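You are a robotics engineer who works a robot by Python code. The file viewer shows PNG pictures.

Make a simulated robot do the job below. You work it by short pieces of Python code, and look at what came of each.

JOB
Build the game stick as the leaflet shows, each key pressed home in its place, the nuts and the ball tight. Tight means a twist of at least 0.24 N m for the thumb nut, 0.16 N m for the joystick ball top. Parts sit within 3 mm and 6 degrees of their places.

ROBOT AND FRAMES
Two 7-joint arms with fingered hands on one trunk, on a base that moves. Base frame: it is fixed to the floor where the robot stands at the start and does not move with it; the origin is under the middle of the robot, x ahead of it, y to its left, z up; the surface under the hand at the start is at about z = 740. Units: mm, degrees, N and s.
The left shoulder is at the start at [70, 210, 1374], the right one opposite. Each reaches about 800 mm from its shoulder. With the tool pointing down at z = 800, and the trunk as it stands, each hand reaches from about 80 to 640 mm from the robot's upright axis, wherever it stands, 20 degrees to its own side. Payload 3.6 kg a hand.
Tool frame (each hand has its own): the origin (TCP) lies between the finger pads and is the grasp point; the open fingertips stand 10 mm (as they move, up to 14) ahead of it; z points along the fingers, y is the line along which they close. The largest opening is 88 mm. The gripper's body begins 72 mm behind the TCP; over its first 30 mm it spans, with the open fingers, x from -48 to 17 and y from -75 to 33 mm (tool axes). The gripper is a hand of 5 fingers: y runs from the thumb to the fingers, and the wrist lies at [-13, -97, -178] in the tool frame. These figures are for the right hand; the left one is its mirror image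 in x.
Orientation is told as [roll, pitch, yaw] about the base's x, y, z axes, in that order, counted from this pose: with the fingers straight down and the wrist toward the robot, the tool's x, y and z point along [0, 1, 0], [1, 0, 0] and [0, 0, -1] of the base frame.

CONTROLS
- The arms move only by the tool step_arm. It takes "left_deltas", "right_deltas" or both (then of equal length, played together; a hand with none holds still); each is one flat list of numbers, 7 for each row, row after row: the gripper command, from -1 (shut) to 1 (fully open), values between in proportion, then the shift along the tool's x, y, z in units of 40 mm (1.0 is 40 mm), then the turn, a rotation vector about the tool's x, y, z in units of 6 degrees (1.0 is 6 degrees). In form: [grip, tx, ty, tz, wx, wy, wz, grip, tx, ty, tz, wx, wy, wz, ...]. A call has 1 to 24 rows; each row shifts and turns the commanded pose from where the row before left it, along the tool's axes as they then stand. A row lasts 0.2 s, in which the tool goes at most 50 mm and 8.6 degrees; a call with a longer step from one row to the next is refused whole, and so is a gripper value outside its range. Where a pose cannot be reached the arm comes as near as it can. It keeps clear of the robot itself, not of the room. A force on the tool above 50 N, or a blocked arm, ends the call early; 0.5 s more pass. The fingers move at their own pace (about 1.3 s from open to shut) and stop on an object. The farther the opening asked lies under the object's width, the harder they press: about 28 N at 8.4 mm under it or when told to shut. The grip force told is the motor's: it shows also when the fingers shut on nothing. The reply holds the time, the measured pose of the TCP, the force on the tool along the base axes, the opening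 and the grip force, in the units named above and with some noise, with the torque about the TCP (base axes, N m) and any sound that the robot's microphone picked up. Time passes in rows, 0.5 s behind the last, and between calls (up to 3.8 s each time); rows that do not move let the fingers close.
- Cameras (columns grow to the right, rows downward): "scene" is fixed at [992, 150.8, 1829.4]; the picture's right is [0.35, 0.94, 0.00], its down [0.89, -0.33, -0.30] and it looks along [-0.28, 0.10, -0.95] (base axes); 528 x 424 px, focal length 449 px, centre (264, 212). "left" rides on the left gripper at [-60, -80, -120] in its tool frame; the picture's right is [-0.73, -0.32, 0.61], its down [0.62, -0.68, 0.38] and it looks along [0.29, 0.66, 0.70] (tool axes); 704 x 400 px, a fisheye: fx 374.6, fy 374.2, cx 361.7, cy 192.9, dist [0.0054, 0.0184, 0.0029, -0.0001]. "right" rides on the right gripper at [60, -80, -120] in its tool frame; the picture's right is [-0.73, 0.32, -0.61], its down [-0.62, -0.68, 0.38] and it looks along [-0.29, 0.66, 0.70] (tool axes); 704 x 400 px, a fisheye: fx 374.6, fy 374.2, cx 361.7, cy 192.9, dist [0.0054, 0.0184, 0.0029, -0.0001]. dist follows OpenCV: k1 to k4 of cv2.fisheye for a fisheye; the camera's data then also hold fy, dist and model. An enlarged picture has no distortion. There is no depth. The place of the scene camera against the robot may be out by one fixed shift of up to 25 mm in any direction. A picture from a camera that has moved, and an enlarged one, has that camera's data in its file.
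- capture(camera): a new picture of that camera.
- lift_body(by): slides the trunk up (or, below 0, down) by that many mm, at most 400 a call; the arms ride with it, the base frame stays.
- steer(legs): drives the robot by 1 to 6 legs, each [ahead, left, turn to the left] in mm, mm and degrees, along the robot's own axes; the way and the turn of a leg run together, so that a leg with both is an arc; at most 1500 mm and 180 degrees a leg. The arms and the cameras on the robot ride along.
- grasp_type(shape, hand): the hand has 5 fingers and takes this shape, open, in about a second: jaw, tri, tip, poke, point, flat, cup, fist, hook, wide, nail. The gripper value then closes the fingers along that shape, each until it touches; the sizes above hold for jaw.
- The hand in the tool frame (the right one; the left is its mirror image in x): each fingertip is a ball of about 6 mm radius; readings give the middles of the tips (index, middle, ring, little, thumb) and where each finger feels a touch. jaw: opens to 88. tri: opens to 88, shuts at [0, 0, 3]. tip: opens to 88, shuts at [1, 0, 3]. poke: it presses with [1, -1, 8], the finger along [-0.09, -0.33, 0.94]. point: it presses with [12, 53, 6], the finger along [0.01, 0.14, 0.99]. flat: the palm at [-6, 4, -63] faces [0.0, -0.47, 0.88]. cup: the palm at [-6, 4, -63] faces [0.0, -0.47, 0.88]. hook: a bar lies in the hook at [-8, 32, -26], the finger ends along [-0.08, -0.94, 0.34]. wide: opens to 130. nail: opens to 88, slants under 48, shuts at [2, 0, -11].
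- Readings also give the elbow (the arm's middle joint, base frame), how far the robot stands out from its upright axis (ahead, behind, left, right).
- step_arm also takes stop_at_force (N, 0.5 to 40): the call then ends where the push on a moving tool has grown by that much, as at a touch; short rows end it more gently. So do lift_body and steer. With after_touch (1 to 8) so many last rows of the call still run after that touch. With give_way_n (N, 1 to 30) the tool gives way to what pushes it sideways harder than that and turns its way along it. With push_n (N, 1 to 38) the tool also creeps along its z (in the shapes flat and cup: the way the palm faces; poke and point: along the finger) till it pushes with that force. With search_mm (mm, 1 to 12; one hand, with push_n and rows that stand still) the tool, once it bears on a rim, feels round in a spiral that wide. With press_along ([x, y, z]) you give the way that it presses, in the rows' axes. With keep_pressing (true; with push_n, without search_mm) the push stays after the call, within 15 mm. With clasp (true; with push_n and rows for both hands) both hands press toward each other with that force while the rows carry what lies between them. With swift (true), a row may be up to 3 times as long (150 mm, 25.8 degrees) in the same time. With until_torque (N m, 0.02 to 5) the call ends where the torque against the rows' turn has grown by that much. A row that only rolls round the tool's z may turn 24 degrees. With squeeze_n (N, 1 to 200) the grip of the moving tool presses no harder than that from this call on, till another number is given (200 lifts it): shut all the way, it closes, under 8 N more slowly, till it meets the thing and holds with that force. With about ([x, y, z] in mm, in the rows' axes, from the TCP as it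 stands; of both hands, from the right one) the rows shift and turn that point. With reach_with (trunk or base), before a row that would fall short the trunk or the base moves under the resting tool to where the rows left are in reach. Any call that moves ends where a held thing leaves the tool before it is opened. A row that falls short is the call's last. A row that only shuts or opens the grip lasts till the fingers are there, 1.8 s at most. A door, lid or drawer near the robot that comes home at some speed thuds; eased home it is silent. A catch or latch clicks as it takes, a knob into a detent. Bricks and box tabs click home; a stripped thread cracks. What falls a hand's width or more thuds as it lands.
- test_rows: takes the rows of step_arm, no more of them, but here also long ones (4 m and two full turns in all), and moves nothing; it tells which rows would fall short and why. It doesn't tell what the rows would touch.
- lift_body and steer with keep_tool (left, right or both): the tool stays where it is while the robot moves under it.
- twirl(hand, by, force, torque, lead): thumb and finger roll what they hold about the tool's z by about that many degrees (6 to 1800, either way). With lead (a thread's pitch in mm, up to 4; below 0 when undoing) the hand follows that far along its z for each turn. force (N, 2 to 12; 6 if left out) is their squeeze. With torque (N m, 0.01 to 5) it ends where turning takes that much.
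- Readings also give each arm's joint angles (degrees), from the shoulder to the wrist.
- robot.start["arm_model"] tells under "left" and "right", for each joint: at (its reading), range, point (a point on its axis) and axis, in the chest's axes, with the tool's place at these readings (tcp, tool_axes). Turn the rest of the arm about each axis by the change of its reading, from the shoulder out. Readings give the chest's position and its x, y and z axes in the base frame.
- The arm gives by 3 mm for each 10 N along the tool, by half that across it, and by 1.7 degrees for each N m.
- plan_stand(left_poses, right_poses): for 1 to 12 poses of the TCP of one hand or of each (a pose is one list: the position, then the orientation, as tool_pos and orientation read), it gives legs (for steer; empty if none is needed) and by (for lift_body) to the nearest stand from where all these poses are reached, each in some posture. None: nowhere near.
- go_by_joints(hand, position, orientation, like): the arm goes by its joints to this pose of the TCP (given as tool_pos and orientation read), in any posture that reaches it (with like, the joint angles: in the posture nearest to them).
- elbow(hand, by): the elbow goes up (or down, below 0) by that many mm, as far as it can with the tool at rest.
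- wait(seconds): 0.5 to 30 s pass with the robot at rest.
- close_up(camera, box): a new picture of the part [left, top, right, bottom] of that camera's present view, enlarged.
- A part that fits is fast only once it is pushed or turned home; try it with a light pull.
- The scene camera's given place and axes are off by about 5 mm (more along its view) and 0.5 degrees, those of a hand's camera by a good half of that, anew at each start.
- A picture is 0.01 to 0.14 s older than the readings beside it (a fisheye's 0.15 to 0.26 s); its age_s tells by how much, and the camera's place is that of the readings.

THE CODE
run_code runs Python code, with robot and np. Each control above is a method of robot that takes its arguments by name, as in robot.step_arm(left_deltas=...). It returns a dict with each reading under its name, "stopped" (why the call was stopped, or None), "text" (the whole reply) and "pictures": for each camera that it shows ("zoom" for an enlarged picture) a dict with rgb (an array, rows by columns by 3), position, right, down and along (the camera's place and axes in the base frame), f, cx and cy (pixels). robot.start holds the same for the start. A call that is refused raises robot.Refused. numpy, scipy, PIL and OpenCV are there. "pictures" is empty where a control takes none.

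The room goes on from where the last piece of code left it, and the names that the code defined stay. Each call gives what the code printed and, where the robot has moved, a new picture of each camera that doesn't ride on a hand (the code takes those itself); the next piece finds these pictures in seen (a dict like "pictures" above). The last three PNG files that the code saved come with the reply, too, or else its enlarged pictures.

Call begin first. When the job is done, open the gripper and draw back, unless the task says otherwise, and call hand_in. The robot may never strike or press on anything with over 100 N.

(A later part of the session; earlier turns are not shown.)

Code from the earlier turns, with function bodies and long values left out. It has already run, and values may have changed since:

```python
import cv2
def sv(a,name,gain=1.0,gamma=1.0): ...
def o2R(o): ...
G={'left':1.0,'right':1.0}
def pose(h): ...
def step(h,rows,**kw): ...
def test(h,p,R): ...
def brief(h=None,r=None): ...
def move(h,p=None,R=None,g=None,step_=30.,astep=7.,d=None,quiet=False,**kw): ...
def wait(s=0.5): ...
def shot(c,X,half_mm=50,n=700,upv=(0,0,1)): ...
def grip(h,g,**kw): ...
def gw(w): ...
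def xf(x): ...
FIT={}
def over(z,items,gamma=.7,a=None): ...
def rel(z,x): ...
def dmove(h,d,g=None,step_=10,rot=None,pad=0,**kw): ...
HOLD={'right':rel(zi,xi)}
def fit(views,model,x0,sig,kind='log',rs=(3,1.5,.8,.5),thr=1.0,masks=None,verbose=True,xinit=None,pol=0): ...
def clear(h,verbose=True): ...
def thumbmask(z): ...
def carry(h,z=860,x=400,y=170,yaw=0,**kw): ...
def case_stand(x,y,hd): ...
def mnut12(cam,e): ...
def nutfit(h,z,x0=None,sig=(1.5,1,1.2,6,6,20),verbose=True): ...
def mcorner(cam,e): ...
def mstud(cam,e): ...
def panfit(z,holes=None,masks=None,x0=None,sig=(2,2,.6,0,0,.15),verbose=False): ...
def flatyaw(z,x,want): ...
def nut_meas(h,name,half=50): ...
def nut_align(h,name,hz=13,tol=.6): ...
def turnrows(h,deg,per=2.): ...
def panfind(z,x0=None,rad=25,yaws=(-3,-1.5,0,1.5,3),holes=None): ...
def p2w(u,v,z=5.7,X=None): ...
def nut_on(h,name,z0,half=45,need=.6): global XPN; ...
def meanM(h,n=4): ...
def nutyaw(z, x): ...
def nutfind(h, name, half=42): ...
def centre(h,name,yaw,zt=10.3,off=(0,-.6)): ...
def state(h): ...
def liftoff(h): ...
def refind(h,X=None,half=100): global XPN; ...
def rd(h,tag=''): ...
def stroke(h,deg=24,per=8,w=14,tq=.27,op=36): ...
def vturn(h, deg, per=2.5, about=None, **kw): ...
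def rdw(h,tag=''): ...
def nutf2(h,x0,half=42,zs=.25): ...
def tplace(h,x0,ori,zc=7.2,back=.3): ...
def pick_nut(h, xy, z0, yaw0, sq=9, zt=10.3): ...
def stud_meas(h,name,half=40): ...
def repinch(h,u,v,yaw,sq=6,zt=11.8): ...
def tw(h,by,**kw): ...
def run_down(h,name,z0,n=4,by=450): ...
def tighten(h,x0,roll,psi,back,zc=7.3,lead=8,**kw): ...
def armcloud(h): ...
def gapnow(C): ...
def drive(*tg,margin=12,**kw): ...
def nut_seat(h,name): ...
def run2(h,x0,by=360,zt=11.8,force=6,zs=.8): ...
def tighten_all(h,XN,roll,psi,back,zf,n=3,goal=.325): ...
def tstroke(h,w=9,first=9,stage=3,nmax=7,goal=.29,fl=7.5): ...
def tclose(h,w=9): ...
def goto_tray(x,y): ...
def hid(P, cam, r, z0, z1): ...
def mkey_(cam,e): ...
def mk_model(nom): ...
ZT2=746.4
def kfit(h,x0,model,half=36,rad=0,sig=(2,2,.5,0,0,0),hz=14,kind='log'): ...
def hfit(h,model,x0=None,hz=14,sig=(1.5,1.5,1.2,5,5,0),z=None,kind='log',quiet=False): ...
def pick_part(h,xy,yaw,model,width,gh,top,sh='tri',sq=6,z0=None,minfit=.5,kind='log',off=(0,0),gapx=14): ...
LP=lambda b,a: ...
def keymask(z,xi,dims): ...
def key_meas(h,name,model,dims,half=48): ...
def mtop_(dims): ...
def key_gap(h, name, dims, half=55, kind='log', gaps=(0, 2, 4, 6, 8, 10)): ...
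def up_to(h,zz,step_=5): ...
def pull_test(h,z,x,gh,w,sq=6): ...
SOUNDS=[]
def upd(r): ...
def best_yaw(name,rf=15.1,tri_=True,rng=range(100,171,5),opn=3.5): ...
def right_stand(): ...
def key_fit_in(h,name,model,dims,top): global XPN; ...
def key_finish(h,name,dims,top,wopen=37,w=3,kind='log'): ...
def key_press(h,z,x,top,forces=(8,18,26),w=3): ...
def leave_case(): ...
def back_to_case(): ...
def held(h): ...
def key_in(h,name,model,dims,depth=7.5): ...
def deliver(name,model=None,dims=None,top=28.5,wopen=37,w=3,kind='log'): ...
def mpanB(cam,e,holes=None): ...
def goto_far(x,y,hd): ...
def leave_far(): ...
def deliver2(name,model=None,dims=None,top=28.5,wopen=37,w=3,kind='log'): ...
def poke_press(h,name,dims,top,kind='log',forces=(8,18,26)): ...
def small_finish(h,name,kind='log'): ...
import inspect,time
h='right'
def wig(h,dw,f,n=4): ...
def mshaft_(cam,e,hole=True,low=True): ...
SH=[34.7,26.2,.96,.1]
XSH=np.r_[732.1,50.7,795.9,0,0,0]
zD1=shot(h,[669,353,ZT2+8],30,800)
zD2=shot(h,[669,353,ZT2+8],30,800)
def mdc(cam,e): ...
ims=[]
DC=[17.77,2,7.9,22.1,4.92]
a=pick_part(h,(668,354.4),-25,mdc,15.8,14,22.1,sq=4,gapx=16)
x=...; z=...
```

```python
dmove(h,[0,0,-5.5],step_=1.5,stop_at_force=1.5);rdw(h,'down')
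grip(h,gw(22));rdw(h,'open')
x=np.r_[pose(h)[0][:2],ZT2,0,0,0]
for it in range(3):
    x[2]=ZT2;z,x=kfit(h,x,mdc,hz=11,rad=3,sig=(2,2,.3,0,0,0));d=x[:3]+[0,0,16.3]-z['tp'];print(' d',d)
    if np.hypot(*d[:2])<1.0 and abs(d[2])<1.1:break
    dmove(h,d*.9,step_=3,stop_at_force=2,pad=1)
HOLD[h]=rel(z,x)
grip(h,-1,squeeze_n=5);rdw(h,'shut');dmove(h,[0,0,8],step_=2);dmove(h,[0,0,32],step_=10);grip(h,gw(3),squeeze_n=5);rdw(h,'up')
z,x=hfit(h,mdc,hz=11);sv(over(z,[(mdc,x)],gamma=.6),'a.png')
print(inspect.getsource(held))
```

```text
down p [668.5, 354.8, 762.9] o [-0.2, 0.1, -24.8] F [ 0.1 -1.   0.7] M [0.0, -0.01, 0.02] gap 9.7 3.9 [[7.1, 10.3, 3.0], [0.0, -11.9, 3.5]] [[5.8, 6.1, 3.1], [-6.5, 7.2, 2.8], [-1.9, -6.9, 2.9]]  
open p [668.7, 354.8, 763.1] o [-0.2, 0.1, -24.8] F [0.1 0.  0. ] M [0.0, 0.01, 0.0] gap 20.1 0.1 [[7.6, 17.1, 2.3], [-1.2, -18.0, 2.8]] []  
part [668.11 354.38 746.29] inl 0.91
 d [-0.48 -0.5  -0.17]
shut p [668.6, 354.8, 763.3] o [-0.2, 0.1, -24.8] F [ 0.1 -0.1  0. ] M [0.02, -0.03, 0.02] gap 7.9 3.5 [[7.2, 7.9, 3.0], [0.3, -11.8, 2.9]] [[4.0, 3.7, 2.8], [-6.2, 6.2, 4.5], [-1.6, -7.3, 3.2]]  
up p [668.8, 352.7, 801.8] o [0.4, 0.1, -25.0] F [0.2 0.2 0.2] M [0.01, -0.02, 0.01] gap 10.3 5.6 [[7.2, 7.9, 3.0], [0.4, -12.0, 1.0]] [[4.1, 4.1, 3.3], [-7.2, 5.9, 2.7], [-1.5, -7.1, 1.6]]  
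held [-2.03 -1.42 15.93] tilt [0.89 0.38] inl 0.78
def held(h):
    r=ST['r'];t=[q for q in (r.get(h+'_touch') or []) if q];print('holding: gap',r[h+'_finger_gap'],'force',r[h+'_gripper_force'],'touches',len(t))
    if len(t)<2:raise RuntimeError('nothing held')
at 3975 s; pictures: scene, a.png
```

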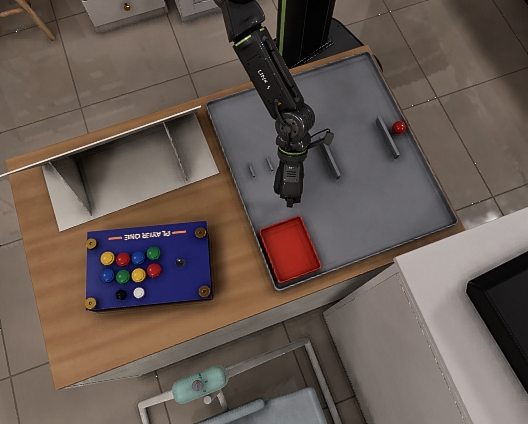

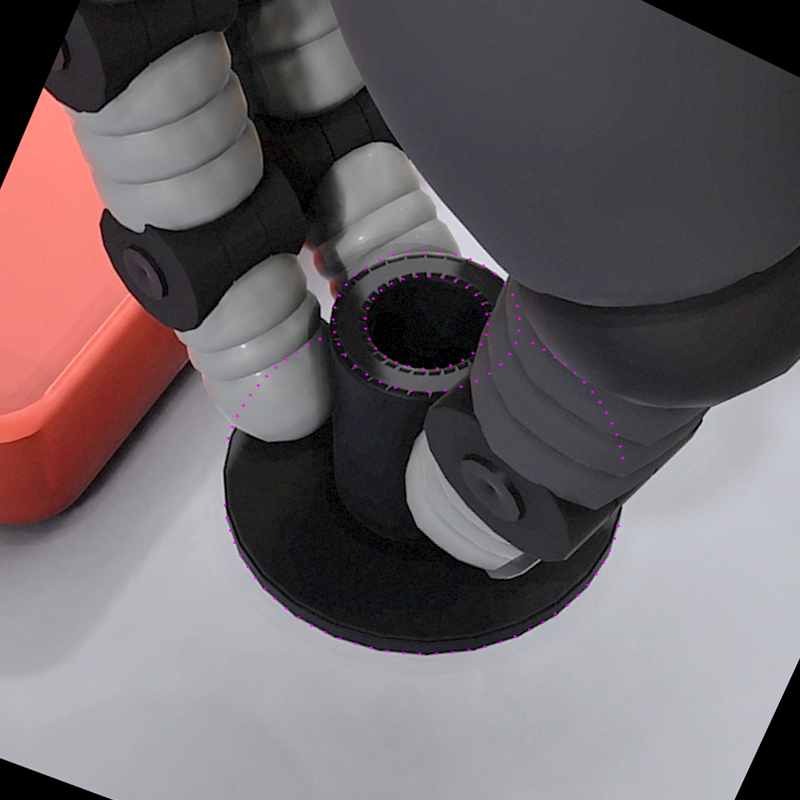

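```python
dmove(h,[0,0,-30],step_=8);dmove(h,[0,0,-10],step_=1.5,stop_at_force=1.5);rdw(h,'down')
grip(h,gw(30));rdw(h,'open')
def dc_grip():
    x=np.r_[pose(h)[0][:2],ZT2,0,0,0];R=pose(h)[1]
    for it in range(4):
        x[2]=ZT2;z,x=kfit(h,x,mdc,hz=11,rad=4,sig=(2,2,.3,0,0,0));d=x[:3]+[0,0,16.3]-R@[.3,0,0]-z['tp'];print(' d',d)
        if np.hypot(*d[:2])<.9 and abs(d[2])<1.1:break
        dmove(h,d*.8,step_=3,stop_at_force=2,pad=1)
    HOLD[h]=rel(z,x)
    grip(h,gw(17),squeeze_n=4);grip(h,gw(4),squeeze_n=4);rdw(h,'shut');dmove(h,[0,0,8],step_=2);rdw(h,'up')
    z,x=hfit(h,mdc,hz=11);sv(over(z,[(mdc,x)],gamma=.6),'a.png')
dc_grip()
```

```text
down p [667.6, 354.6, 762.3] o [0.4, 0.1, -24.9] F [ 0.2 -0.2 -0.8] M [0.02, 0.0, -0.02] gap 9.4 3.5 [[7.2, 7.9, 3.0], [-1.1, -12.4, 2.0]] [[3.6, 3.8, 2.9], [-7.1, 7.5, 3.7], [-1.6, -8.5, 2.1]]  
open p [667.6, 354.5, 762.2] o [0.4, 0.1, -25.0] F [ 0.1  0.  -0.1] M [0.04, -0.02, 0.0] gap 29.7 0.0 [[6.7, 20.4, 3.3], [0.7, -21.9, 3.0]] []  
part [665.56 352.22 746.38] inl 0.8
 d [-1.98 -1.96 -0.49]
part [665.58 353.82 746.34] inl 0.82
 d [-0.81 -0.04  1.15]
part [665.2  352.97 746.34] inl 0.81
 d [-0.32 -0.17 -0.44]
shut p [666.1, 352.9, 763.4] o [0.4, 0.1, -25.0] F [-0.2 -0.1  0.1] M [0.04, -0.01, -0.01] gap 10.6 3.0 [[7.0, 9.9, 3.3], [-0.1, -11.8, 1.4]] [[4.0, 5.1, 3.1], [-4.3, 7.0, 2.4], [-1.1, -6.8, 2.0]]  
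up p [666.2, 352.3, 771.9] o [0.4, 0.1, -24.9] F [-0.5  0.4  0.1] M [0.0, 0.0, 0.0] gap 11.4 3.3 [[7.0, 9.9, 3.3], [-0.1, -11.8, 1.4]] [[4.0, 6.0, 3.0], [-4.6, 6.6, 3.0], [-1.1, -7.6, 2.3]]  
held [ 0.38 -0.34 16.98] tilt [ 0.96 -0.37] inl 0.75
at 3987 s; pictures: scene, a.png
```

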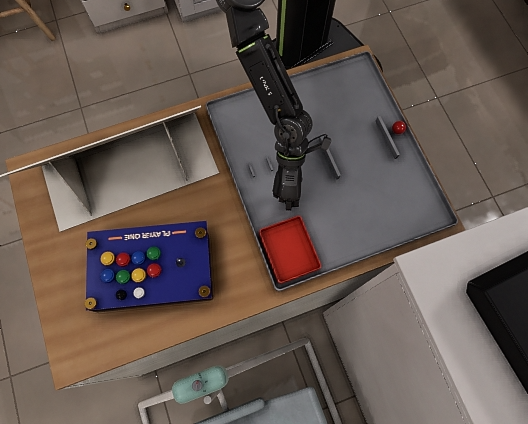

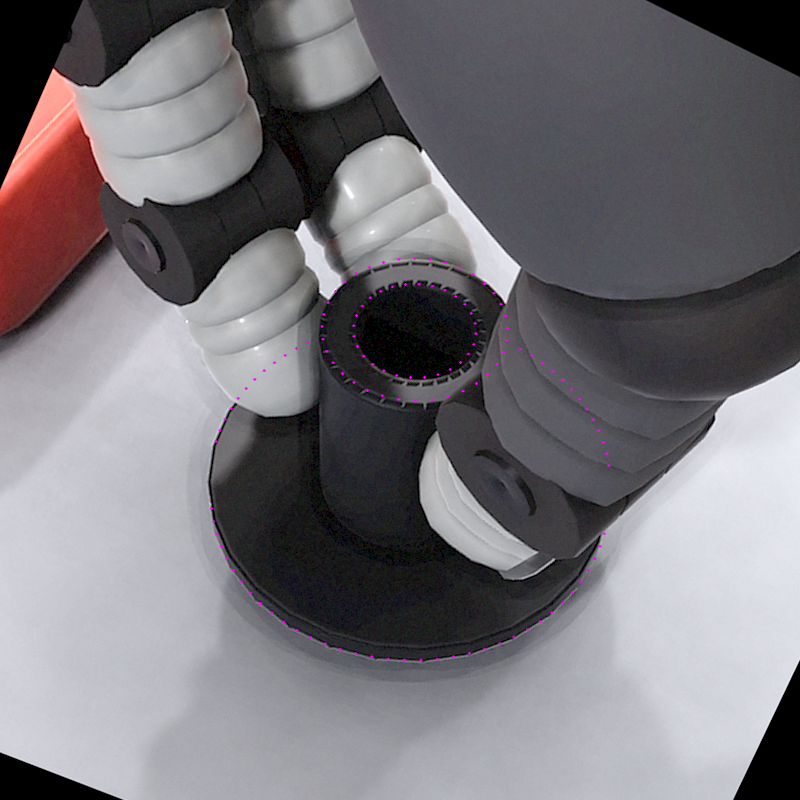

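```python
dmove(h,[0,0,40],step_=10);dmove(h,[0,0,70],step_=20)
move(h,[540,420,885],[0,0,-10],step_=20,quiet=True);carry(h,z=890,step_=20,quiet=True);held(h)
drive((-110,740,0),quiet=True);held(h)
back_to_case();held(h)
move(h,[XSH[0],XSH[1],890],[0,0,115],step_=20,quiet=True);clear(h,False)
move(h,[XSH[0],XSH[1],880],[0,0,115],step_=10);wait()
z,x=hfit(h,mdc,hz=11)
z2=shot(h,XSH[:3]+[0,0,35],60,1000)
sv(np.hstack([over(z,[(mdc,x)],gamma=.6),cv2.resize(over(z2,[(mshaft_,np.r_[XSH,SH])],gamma=.6),(800,800))]),'a.png')
```

```text
holding: gap 11.5 force 3.6 touches 3
holding: gap 11.5 force 4.3 touches 3
base [ 704.6 -635.4  111.9] t 4021.5
holding: gap 9.7 force 4.1 touches 3
right pos [732.6, 48.7, 876.8] ori [-0.1, 0.1, 115.1] F [0.9, -0.4, -0.7] M [-0.01, 0.02, 0.0] gap 10.9 gf 4.0 q [65, 51, -78, 84, 52, -49, 40] | t 4025.8
held [ 0.81  0.   17.12] tilt [-3.13 -0.56] inl 0.81
at 4027 s; pictures: scene, a.png
```

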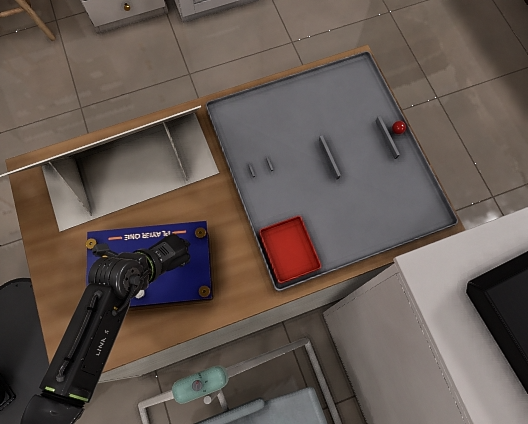

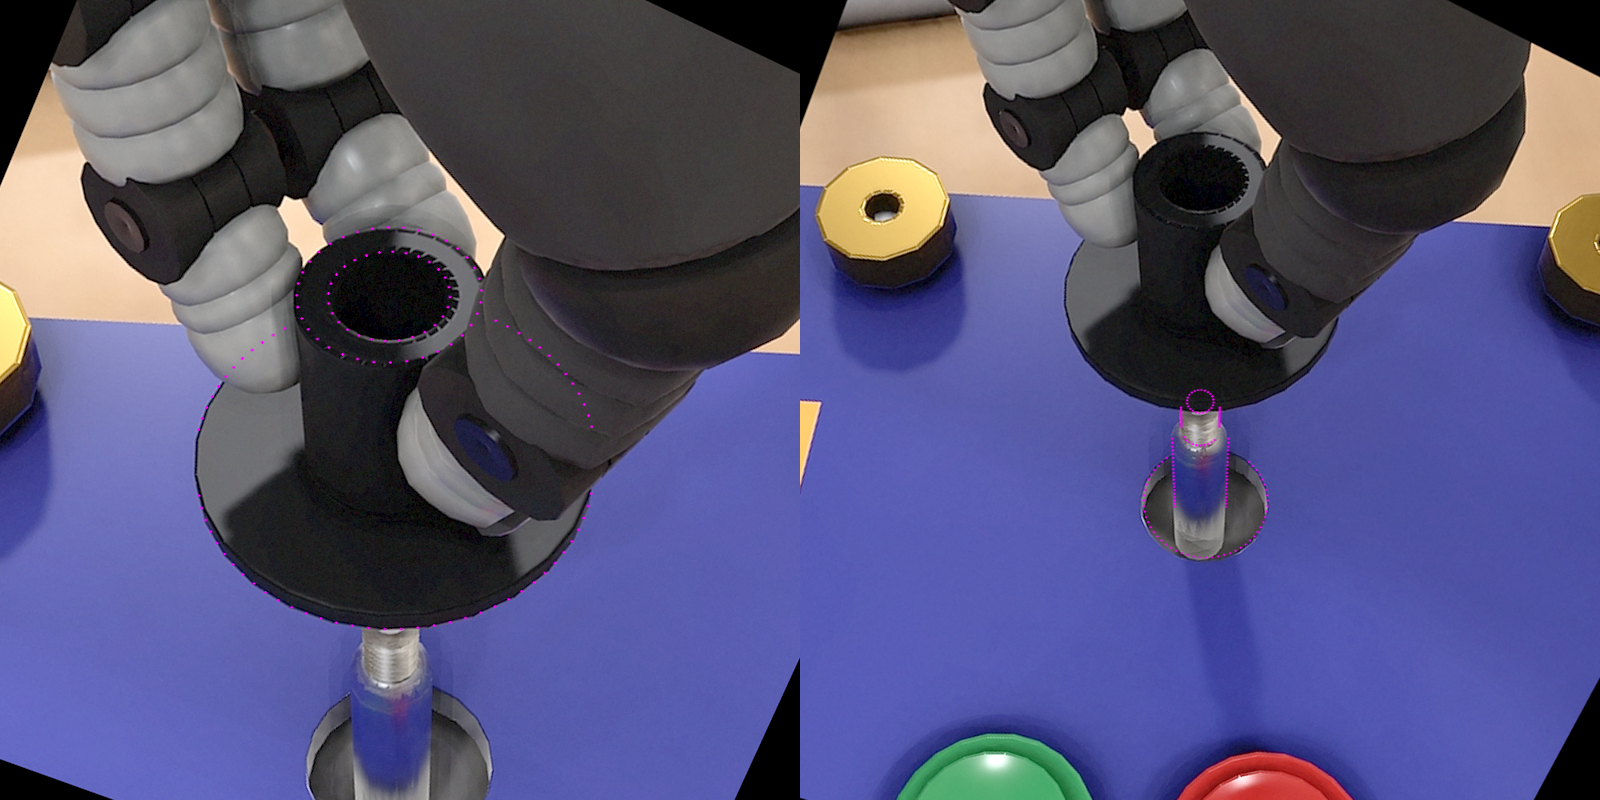

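```python
def dc_meas(h):
    wait();p,R=pose(h);z=shot(h,[XSH[0],XSH[1],(p[2]-8+XSH[2])/2],max(36,(p[2]-796)*.45+8),1000)
    z,xi=hfit(h,mdc,z=z,quiet=True);i1=FIT['inl'];pi,Ri=xf(xi);cam=Ri.T@(z['position']-pi);tm=thumbmask(z)
    mk=lambda P:hid((P-pi)@Ri,cam,DC[0]+1.2,0,2)|(((P-pi)@Ri)[:,2]>0)|tm(P)
    m=lambda c,e:mshaft_(c,SH)
    xs=fit(z,m,XSH,[1.5,1.5,.3,0,0,0],rs=(1.5,.8,.4),masks=[mk],verbose=False)
    c=xi[:3]-xs[:3];print('cover-shaft',c,'tilt',xi[3:5],'inl',round(i1,2),round(FIT['inl'],2),FIT['n'],'shaft',xs[:3])
    return z,xi,xs,c,over(z,[(m,xs),(mdc,xi)],gamma=.6)
for it in range(5):
    z,xi,xs,c,a=dc_meas(h)
    if np.hypot(*c[:2])<.8 and c[2]<42:break
    dmove(h,np.r_[-c[:2]*.85,(39.5-c[2])*(abs(39.5-c[2])>1.5)],step_=5,pad=1,stop_at_force=1.5)
sv(a,'a.png')
```

```text
cover-shaft [ 0.38 -0.91 64.24] tilt [-3.4 -0.7] inl 0.82 0.86 98 shaft [731.84  50.17 795.93]
cover-shaft [-1.4   0.82 39.71] tilt [-3.6  -0.45] inl 0.82 0.93 57 shaft [731.96  49.61 795.9 ]
cover-shaft [-0.35 -0.63 39.69] tilt [-3.57 -0.44] inl 0.81 0.93 52 shaft [732.13  50.04 795.91]
at 4031 s; pictures: scene, a.png
```

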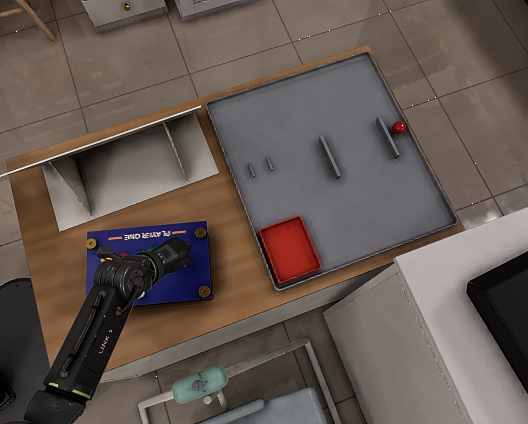

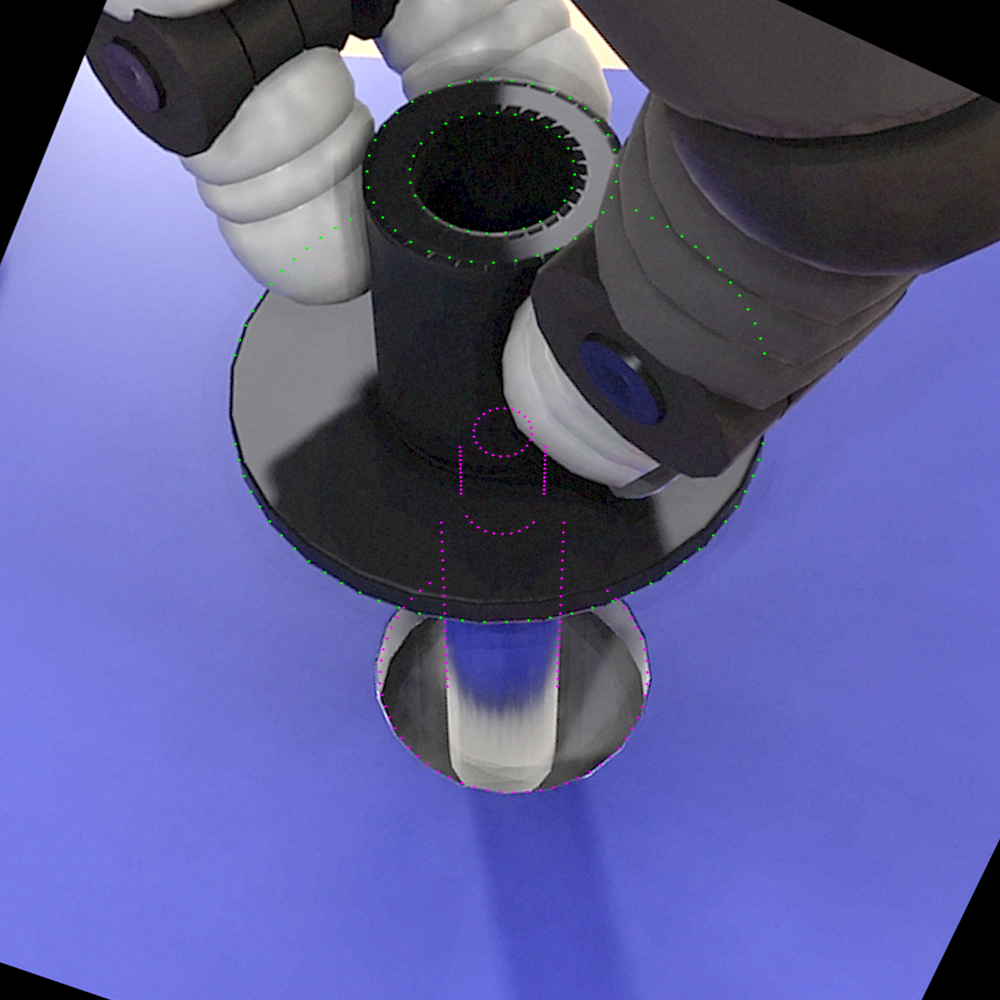

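```python
dmove(h,[.3,0,0],rot=[3,.4,0],step_=2,pad=1)
z,xi,xs,c,a=dc_meas(h)
if np.hypot(*c[:2])>1.3:
    dmove(h,np.r_[-c[:2]*.8,0],step_=2,pad=1);z,xi,xs,c,a=dc_meas(h)
r=dmove(h,[0,0,-(c[2]-29)],step_=1.5,stop_at_force=1.5);rdw(h,'down')
z,xi,xs,c,a=dc_meas(h)
if c[2]<32:
    dmove(h,np.r_[-c[:2]*.8,0],step_=2,pad=1)
    r=dmove(h,[0,0,-9],step_=1.5,stop_at_force=1.5);rdw(h,'down')
    z,xi,xs,c,a=dc_meas(h)
sv(a,'a.png')
```

```text
cover-shaft [ 0.13 -0.08 39.71] tilt [-0.92 -0.06] inl 0.84 0.96 64 shaft [731.88  49.51 795.91]
down p [731.9, 49.1, 842.3] o [-0.9, -2.7, 115.1] F [ 1.   0.4 -0.7] M [-0.01, 0.03, 0.0] gap 11.0 4.1 [[7.9, 9.8, 2.9], [-0.3, -10.6, 2.8]] [[5.0, 7.1, 3.3], [-4.4, 7.1, 2.8], [0.0, -6.6, 2.2]]  
cover-shaft [-0.14  0.45 28.66] tilt [-0.54 -0.82] inl 0.84 0.98 39 shaft [731.49  49.9  795.9 ]
down p [733.5, 48.7, 833.7] o [-0.9, -2.7, 115.1] F [-0.6  0.9 -0.4] M [0.01, -0.01, 0.0] gap 10.3 3.1 [[7.5, 10.6, 2.5], [0.1, -11.7, 1.9]] [[4.3, 7.4, 2.8], [-3.9, 7.5, 3.0], [0.2, -4.8, 2.0]]  
cover-shaft [ 0.29 -0.46 19.84] tilt [0.94 1.94] inl 0.85 1.0 21 shaft [731.46  50.14 795.88]
at 4038 s; pictures: scene, a.png
```

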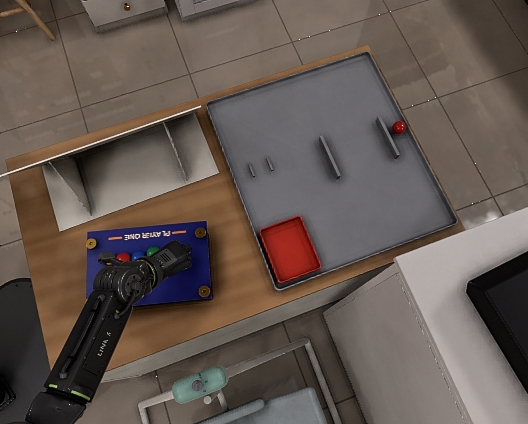

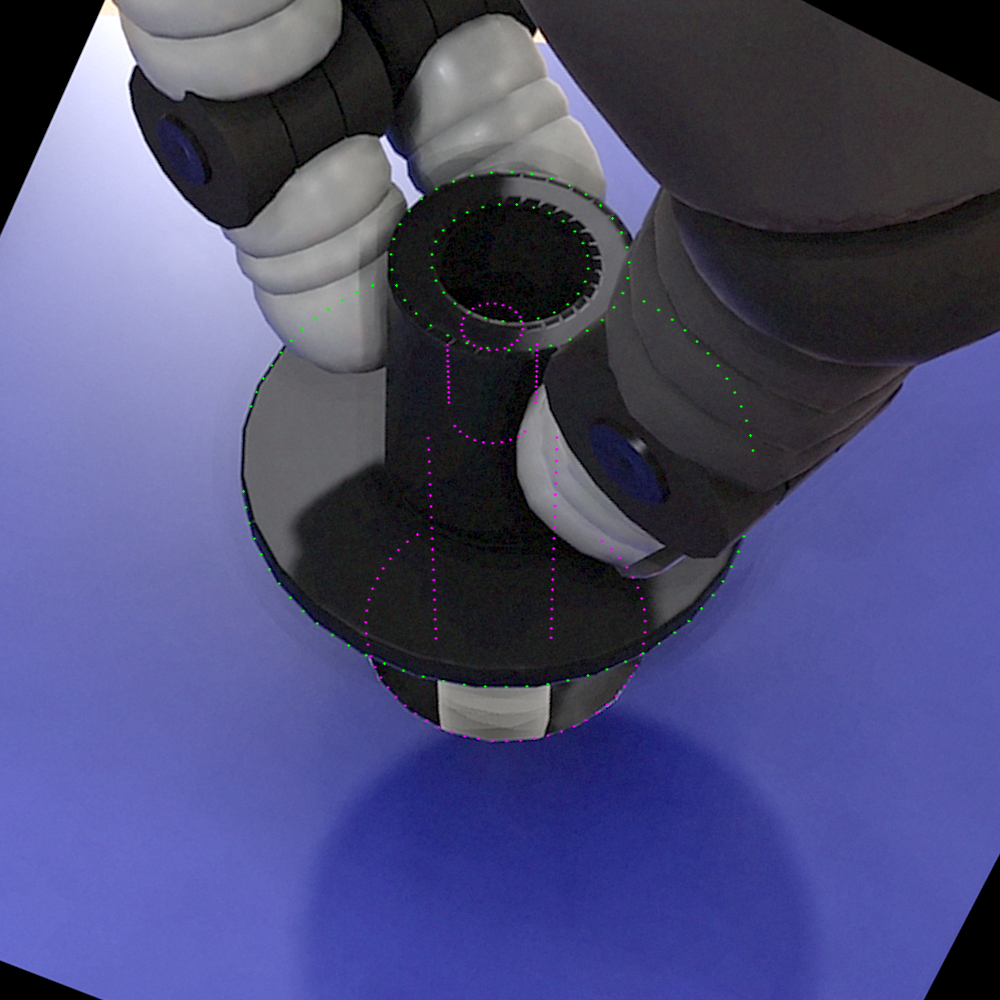

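```python
r=dmove(h,[-1,0.3,-4],step_=1.5,stop_at_force=2)
r=dmove(h,[0,0,-18],step_=1.5,stop_at_force=2.5);rdw(h,'down')
wait();z,xi=hfit(h,mdc,hz=11);print(xi);sv(over(z,[(mdc,xi)],gamma=.6),'a.png')
```

```text
down p [734.3, 48.7, 814.0] o [-0.9, -2.7, 115.1] F [-0.4 -0.9  1.3] M [-0.04, 0.05, -0.01] gap 10.2 3.7 [[7.5, 10.6, 2.5], [0.8, -11.0, 2.4]] [[4.4, 6.7, 3.2], [-3.9, 6.7, 3.0], [-0.5, -5.8, 2.7]]  stopped in row 12 (right hand): the force on the tool changed by as much as was asked; the commanded pose now lies on the row's line, as far along as the tool got
held [ 1.1  -0.29 16.92] tilt [-0.08 -0.58] inl 0.81
[733.18  50.59 796.53  -0.08  -0.58 139.97]
at 4043 s; pictures: scene, a.png
```

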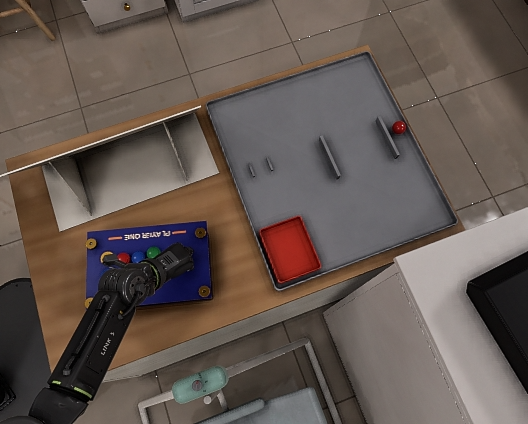

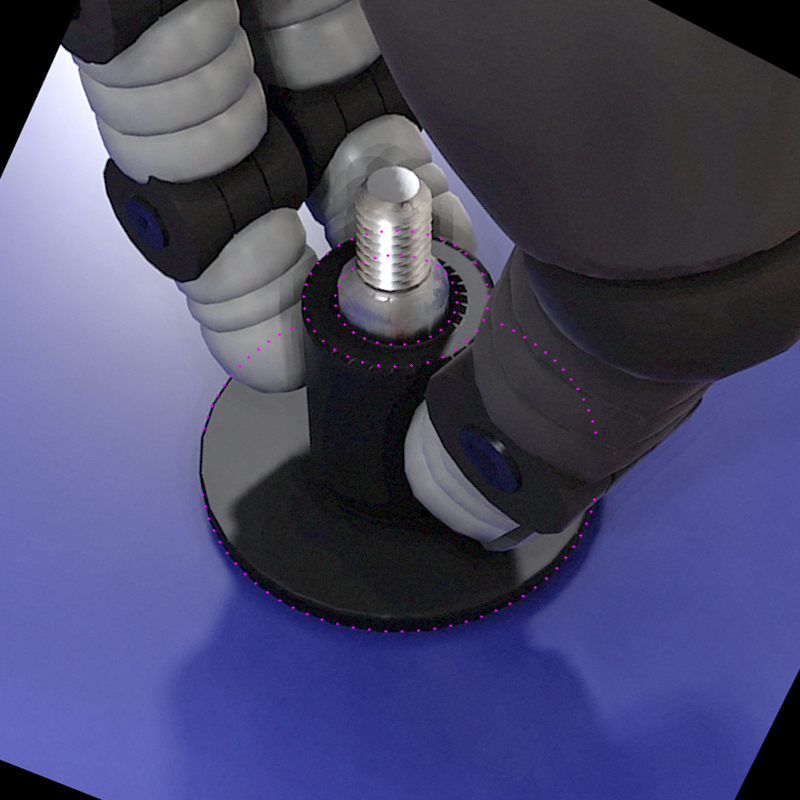

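```python
n0=len(SOUNDS)
grip(h,gw(18));rdw(h,'open')
r=dmove(h,[-.8,.6,-10],step_=1.5,stop_at_force=2.5);rdw(h,'on flange')
r=step(h,[[G[h],0,0,0,0,0,0]]*6,push_n=7);rdw(h,'push')
dmove(h,[0,0,6],step_=2);grip(h,gw(40));up_to(h,860,6)
move(h,[XSH[0]+10,XSH[1]-30,870],[0,0,110],step_=10,quiet=True);wait()
z=shot(h,XSH[:3]+[0,0,16],30,900)
xd=fit(z,mdc,XSH,[2,2,.3,1,1,0],rs=(1.5,.8,.4),verbose=False);print(xd,FIT['inl'])
m=lambda c,e:mshaft_(c,SH,hole=False,low=False)
xs=fit(z,m,xd*[1,1,1,0,0,0],[.3,.3,1.5,0,0,0],rs=(1,.6,.4),verbose=False);print(xs,FIT['inl'],SOUNDS[n0:])
sv(over(z,[(mdc,xd),(m,xs)],gamma=.6),'a.png')
```

```text
open p [734.6, 49.0, 813.5] o [-0.9, -2.7, 115.1] F [-0.1  0.   0.6] M [-0.02, 0.0, 0.02] gap 18.7 0.1 [[8.1, 14.2, 3.5], [0.4, -15.1, 1.9]] []  
on flange p [733.3, 49.7, 807.9] o [-0.9, -2.6, 115.1] F [-0.2  0.4 -0.2] M [-0.01, 0.02, -0.01] gap 17.2 0.0 [[8.1, 14.2, 3.5], [0.0, -15.0, 3.1]] []  stopped in row 7 (right hand): the force on the tool changed by as much as was asked; the commanded pose now lies on the row's line, as far along as the tool got
push p [733.2, 50.0, 807.3] o [-0.8, -2.7, 115.0] F [ 0.4 -0.5  5.3] M [-0.04, 0.0, 0.01] gap 18.4 0.1 [[8.1, 14.2, 3.5], [0.6, -15.9, 2.0]] []  
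[732.59  50.57 796.02  -0.01  -0.15   0.  ] 0.776
[732.86  50.5  795.65  -0.    -0.     0.  ] 0.9655172413793104 []
at 4054 s; pictures: scene, a.png
```

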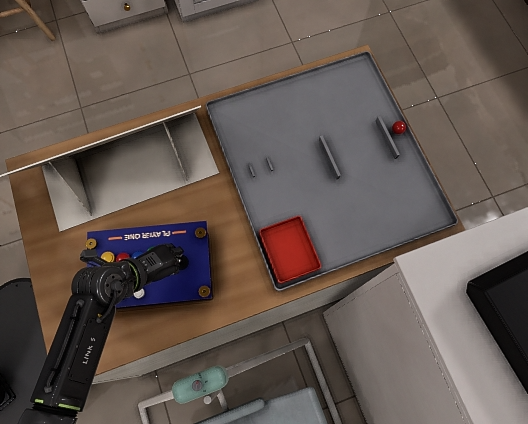

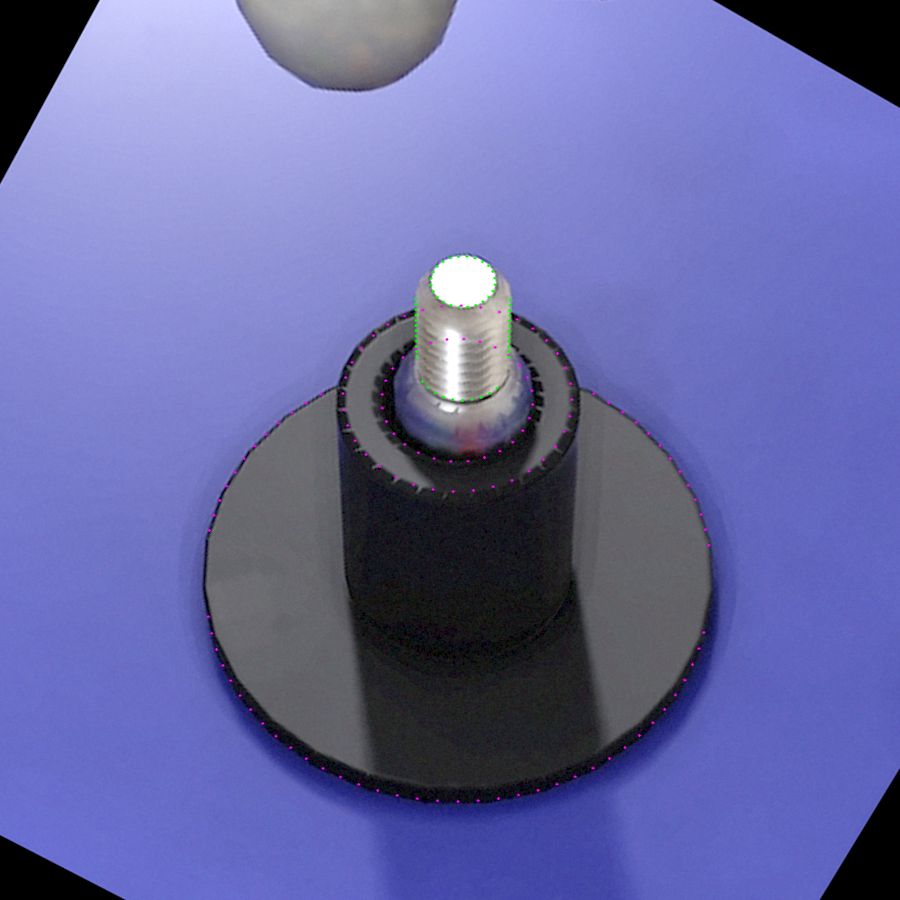

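```python
XSH[:2]=[732.6,50.5]
leave_case();goto_tray(-110,830);drive((0,830,0))
move(h,[540,690,860],[0,0,0],step_=20);clear(h,False);wait()
zB1=shot(h,[575,696,ZT2+15],50,900);sv(over(zB1,[],gamma=.6),'a.png');print(zB1['along'])
```

```text
base [-107.7  828.4    0.2] t 4079.5
base [  2.8 830.6   0.2] t 4081.4
right pos [540.2, 689.6, 859.4] ori [0.0, 0.0, 0.0] F [-0.4, -0.6, 0.1] M [0.04, -0.01, -0.01] gap 39.0 gf 0.1 q [57, 42, -79, 106, 29, -69, 70] | t 4083.6
[ 0.45 -0.2  -0.87]
at 4084 s; pictures: scene, a.png
```

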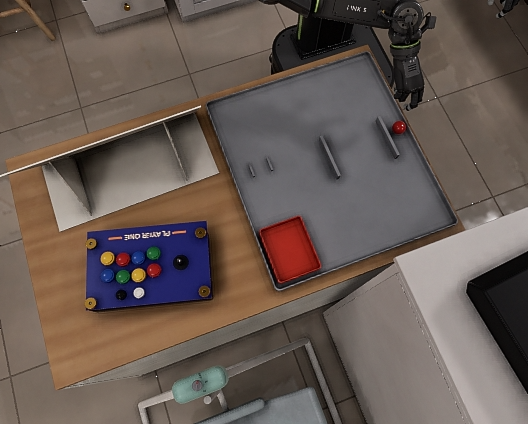

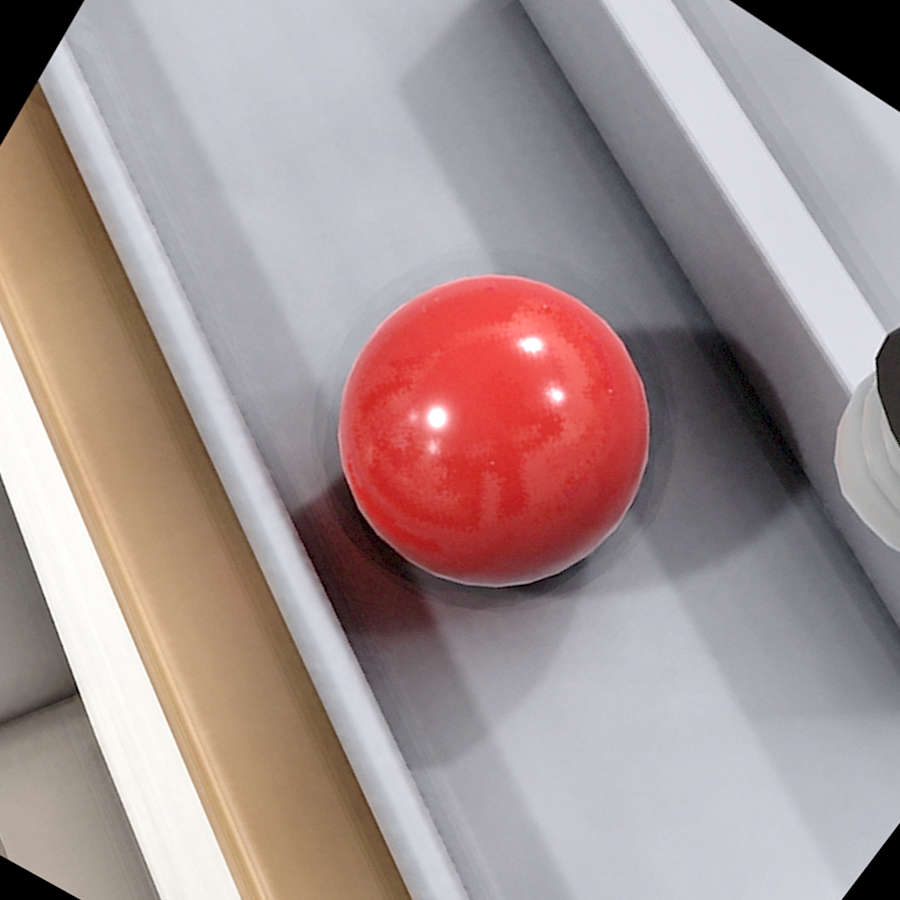

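```python
RB=17.4
def mball(cam,e):
    r=e[0] if len(e) else RB
    d=np.linalg.norm(cam);a=cam/d;u=np.cross(a,[0,0,1.]);u/=np.linalg.norm(u);v=np.cross(a,u)
    t=np.linspace(0,2*np.pi,72,endpoint=False)[:,None];rr=r*np.sqrt(1-r*r/d/d)
    return a*r*r/d+rr*(np.cos(t)*u+np.sin(t)*v),-np.sin(t)*u+np.cos(t)*v
move(h,[560,700,830],[0,0,-45],step_=10,quiet=True);wait();zB2=shot(h,[575,696,ZT2+15],35,800)
move(h,[520,660,830],[0,0,30],step_=10,quiet=True);wait();zB3=shot(h,[575,696,ZT2+15],35,800)
move(h,[400,650,830],[0,0,0],step_=15,quiet=True)
print(o2R([0,-40,0]))
test(h,[400,640,815],[0,-40,0])
sv(np.hstack([over(zB2,[],gamma=.7),over(zB3,[],gamma=.7)]),'a.png')
```

```text
[[ 0.    0.77  0.64]
 [ 1.    0.    0.  ]
 [ 0.    0.64 -0.77]]
every row is in reach
right fingertips at the last pose, as now bent (base frame): [[420.0, 647.0, 828.0], [420.0, 632.0, 828.0], [364.0, 618.0, 846.0], [360.0, 608.0, 849.0], [380.0, 639.0, 794.0]]
at 4092 s; pictures: scene, a.png
```

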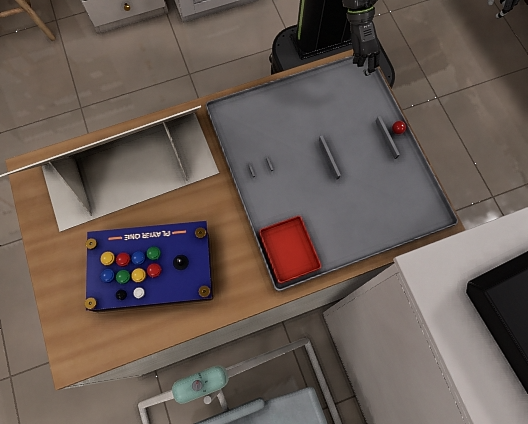

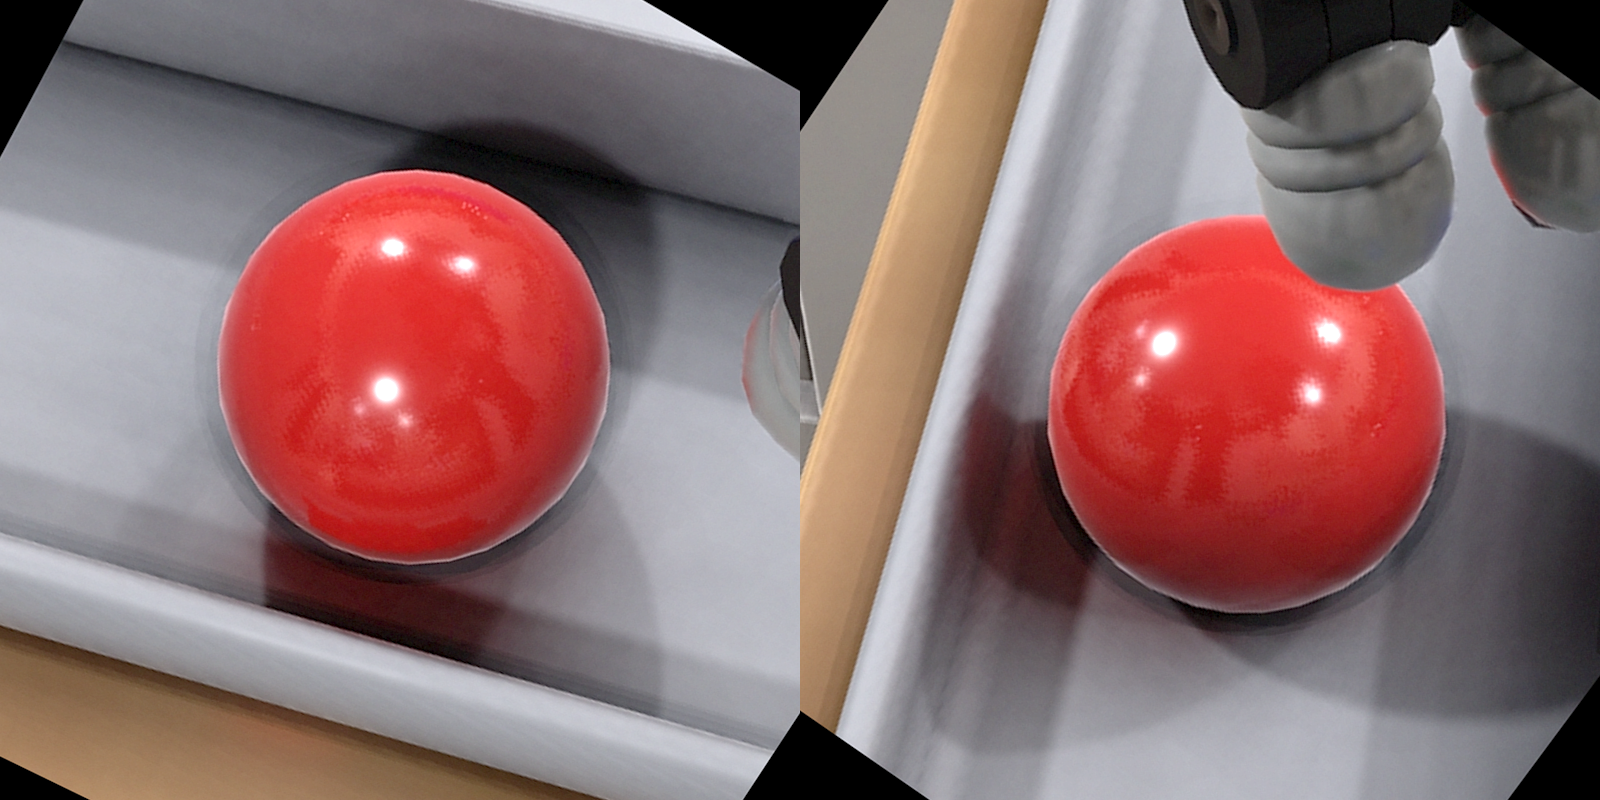

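```python
xb=fit([zB1,zB2,zB3],mball,np.r_[577,691,ZT2+17,0,0,0,17.4],[3,3,3,0,0,0,1],rs=(3,1.5,.8,.5),verbose=False);print(xb,FIT['inl'],xb[2]-ZT2)
t=test(h,[450,635,815],[0,-55,0])
move(h,[450,635,850],[0,-55,0],step_=15);clear(h,False)
move(h,[450,635,812],[0,-55,0],step_=8,stop_at_force=3);wait()
zB4=shot(h,xb[:3]-[0,0,3],30,900);sv(over(zB4,[(mball,xb)],gamma=.6),'a.png');print(zB4['along'],zB4['position'])
```

```text
[574.98 691.88 760.33   0.     0.     0.    17.35] 0.7407407407407407 13.930528490342454
every row is in reach
right fingertips at the last pose, as now bent (base frame): [[466.0, 643.0, 833.0], [466.0, 628.0, 833.0], [407.0, 614.0, 836.0], [402.0, 604.0, 838.0], [436.0, 635.0, 790.0]]
right pos [448.5, 634.4, 849.4] ori [-0.2, -54.7, 0.2] F [0.2, 1.1, 0.4] M [-0.01, -0.03, 0.02] gap 39.2 gf 0.1 q [34, 54, -98, 115, -65, -81, 119] | t 4094.6
right pos [450.4, 634.7, 812.3] ori [0.3, -55.2, -0.4] F [0.8, 0.1, 0.4] M [0.01, -0.02, 0.01] gap 39.2 gf 0.0 q [24, 50, -88, 106, -71, -76, 122] | t 4096.6
[ 0.98  0.   -0.22] [308.88 691.26 816.94]
at 4097 s; pictures: scene, a.png
```

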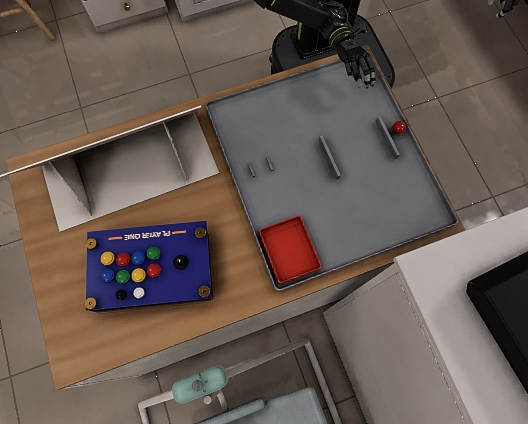

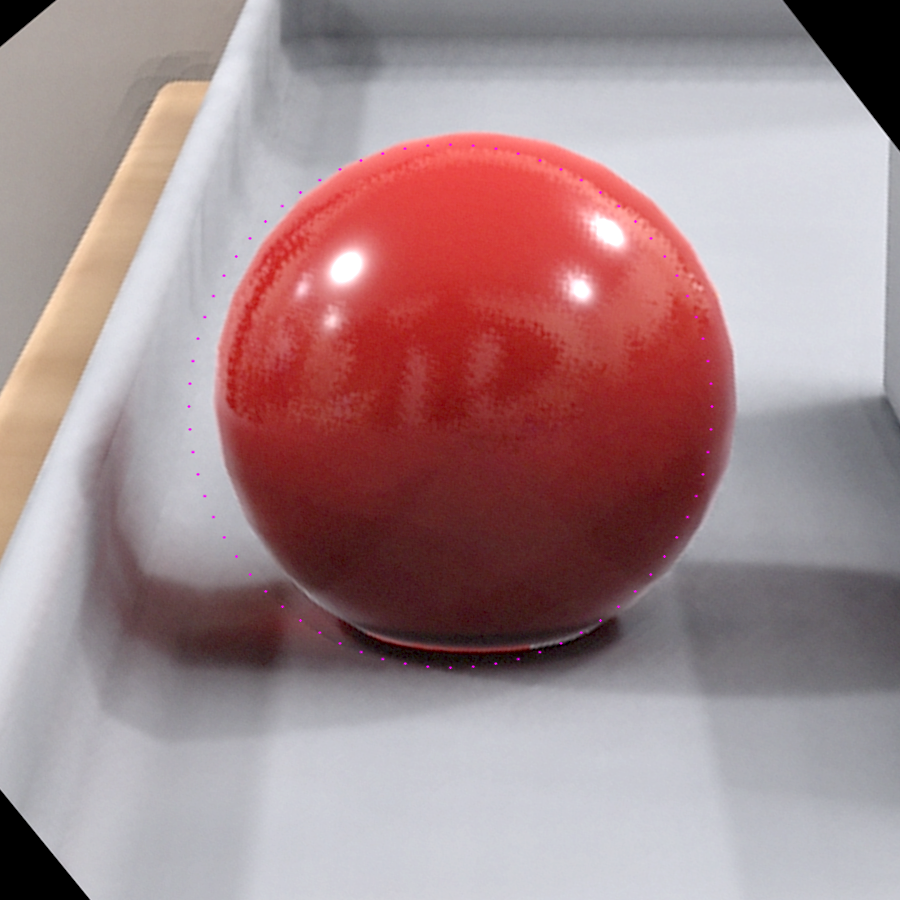

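```python
xb2=fit(zB4,mball,np.r_[575,690.2,761.2,0,0,0,17.35],[.3,3,3,0,0,0,.5],rs=(1.5,.8,.5),verbose=False);print(xb2,FIT['inl'])
RB=17.35;HB=15.2
def mballb(cam,e):
    P,T=mball(cam-[0,0,HB],[RB]);return P+[0,0,HB],T
move(h,[450,635,860],[0,-55,0],step_=12,quiet=True);move(h,[520,680,860],[0,0,0],step_=15)
a=pick_part(h,(575,691),0,mballb,34.7,14.6,HB+RB,sq=6,gapx=14)
sv(a,'a.png');print(HOLD[h])
```

```text
[575.   690.22 761.16   0.     0.     0.    17.23] 0.9722222222222222
right pos [518.0, 679.8, 858.5] ori [-0.2, 0.1, 0.3] F [-0.6, 0.0, 0.4] M [0.01, -0.01, 0.04] gap 39.2 gf 0.2 q [48, 44, -70, 111, 26, -73, 66] | t 4100.6
part [575.1  690.41 746.14] inl 0.94
part [575.12 691.65 746.06] inl 0.97
part [574.67 691.46 746.3 ] inl 0.98
 d [-0.3   1.57  1.52]
part [575.13 691.32 746.34] inl 0.95
 d [-0.2   0.46 -0.7 ]
shut p [574.8, 690.1, 764.8] o [0.0, -0.2, -0.3] F [ 0.1 -0.2 -0.2] M [0.02, 0.01, -0.02] gap 31.3 5.3 [[8.0, 21.0, 3.0], [-0.3, -20.8, 1.6]] [[6.7, 18.0, 4.0], [-6.1, 16.6, 3.3], [0.9, -14.9, 1.5]]  
up p [574.9, 692.9, 805.5] o [0.1, -0.2, -0.3] F [-0.6 -0.1 -0.3] M [-0.01, -0.01, -0.01] gap 31.2 6.0 [[8.0, 21.0, 3.0], [-0.3, -20.8, 1.6]] [[6.8, 18.3, 3.6], [-4.7, 17.1, 3.0], [1.4, -14.6, 2.0]]  
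held [ 0.39  0.64 18.01] tilt [-0.12  2.18] inl 0.83
(array([ 0.39,  0.64, 18.01]), array([[ 0.  ,  1.  ,  0.  ],
       [ 1.  , -0.  ,  0.04],
       [ 0.04,  0.  , -1.  ]]))
at 4115 s; pictures: scene, a.png
```

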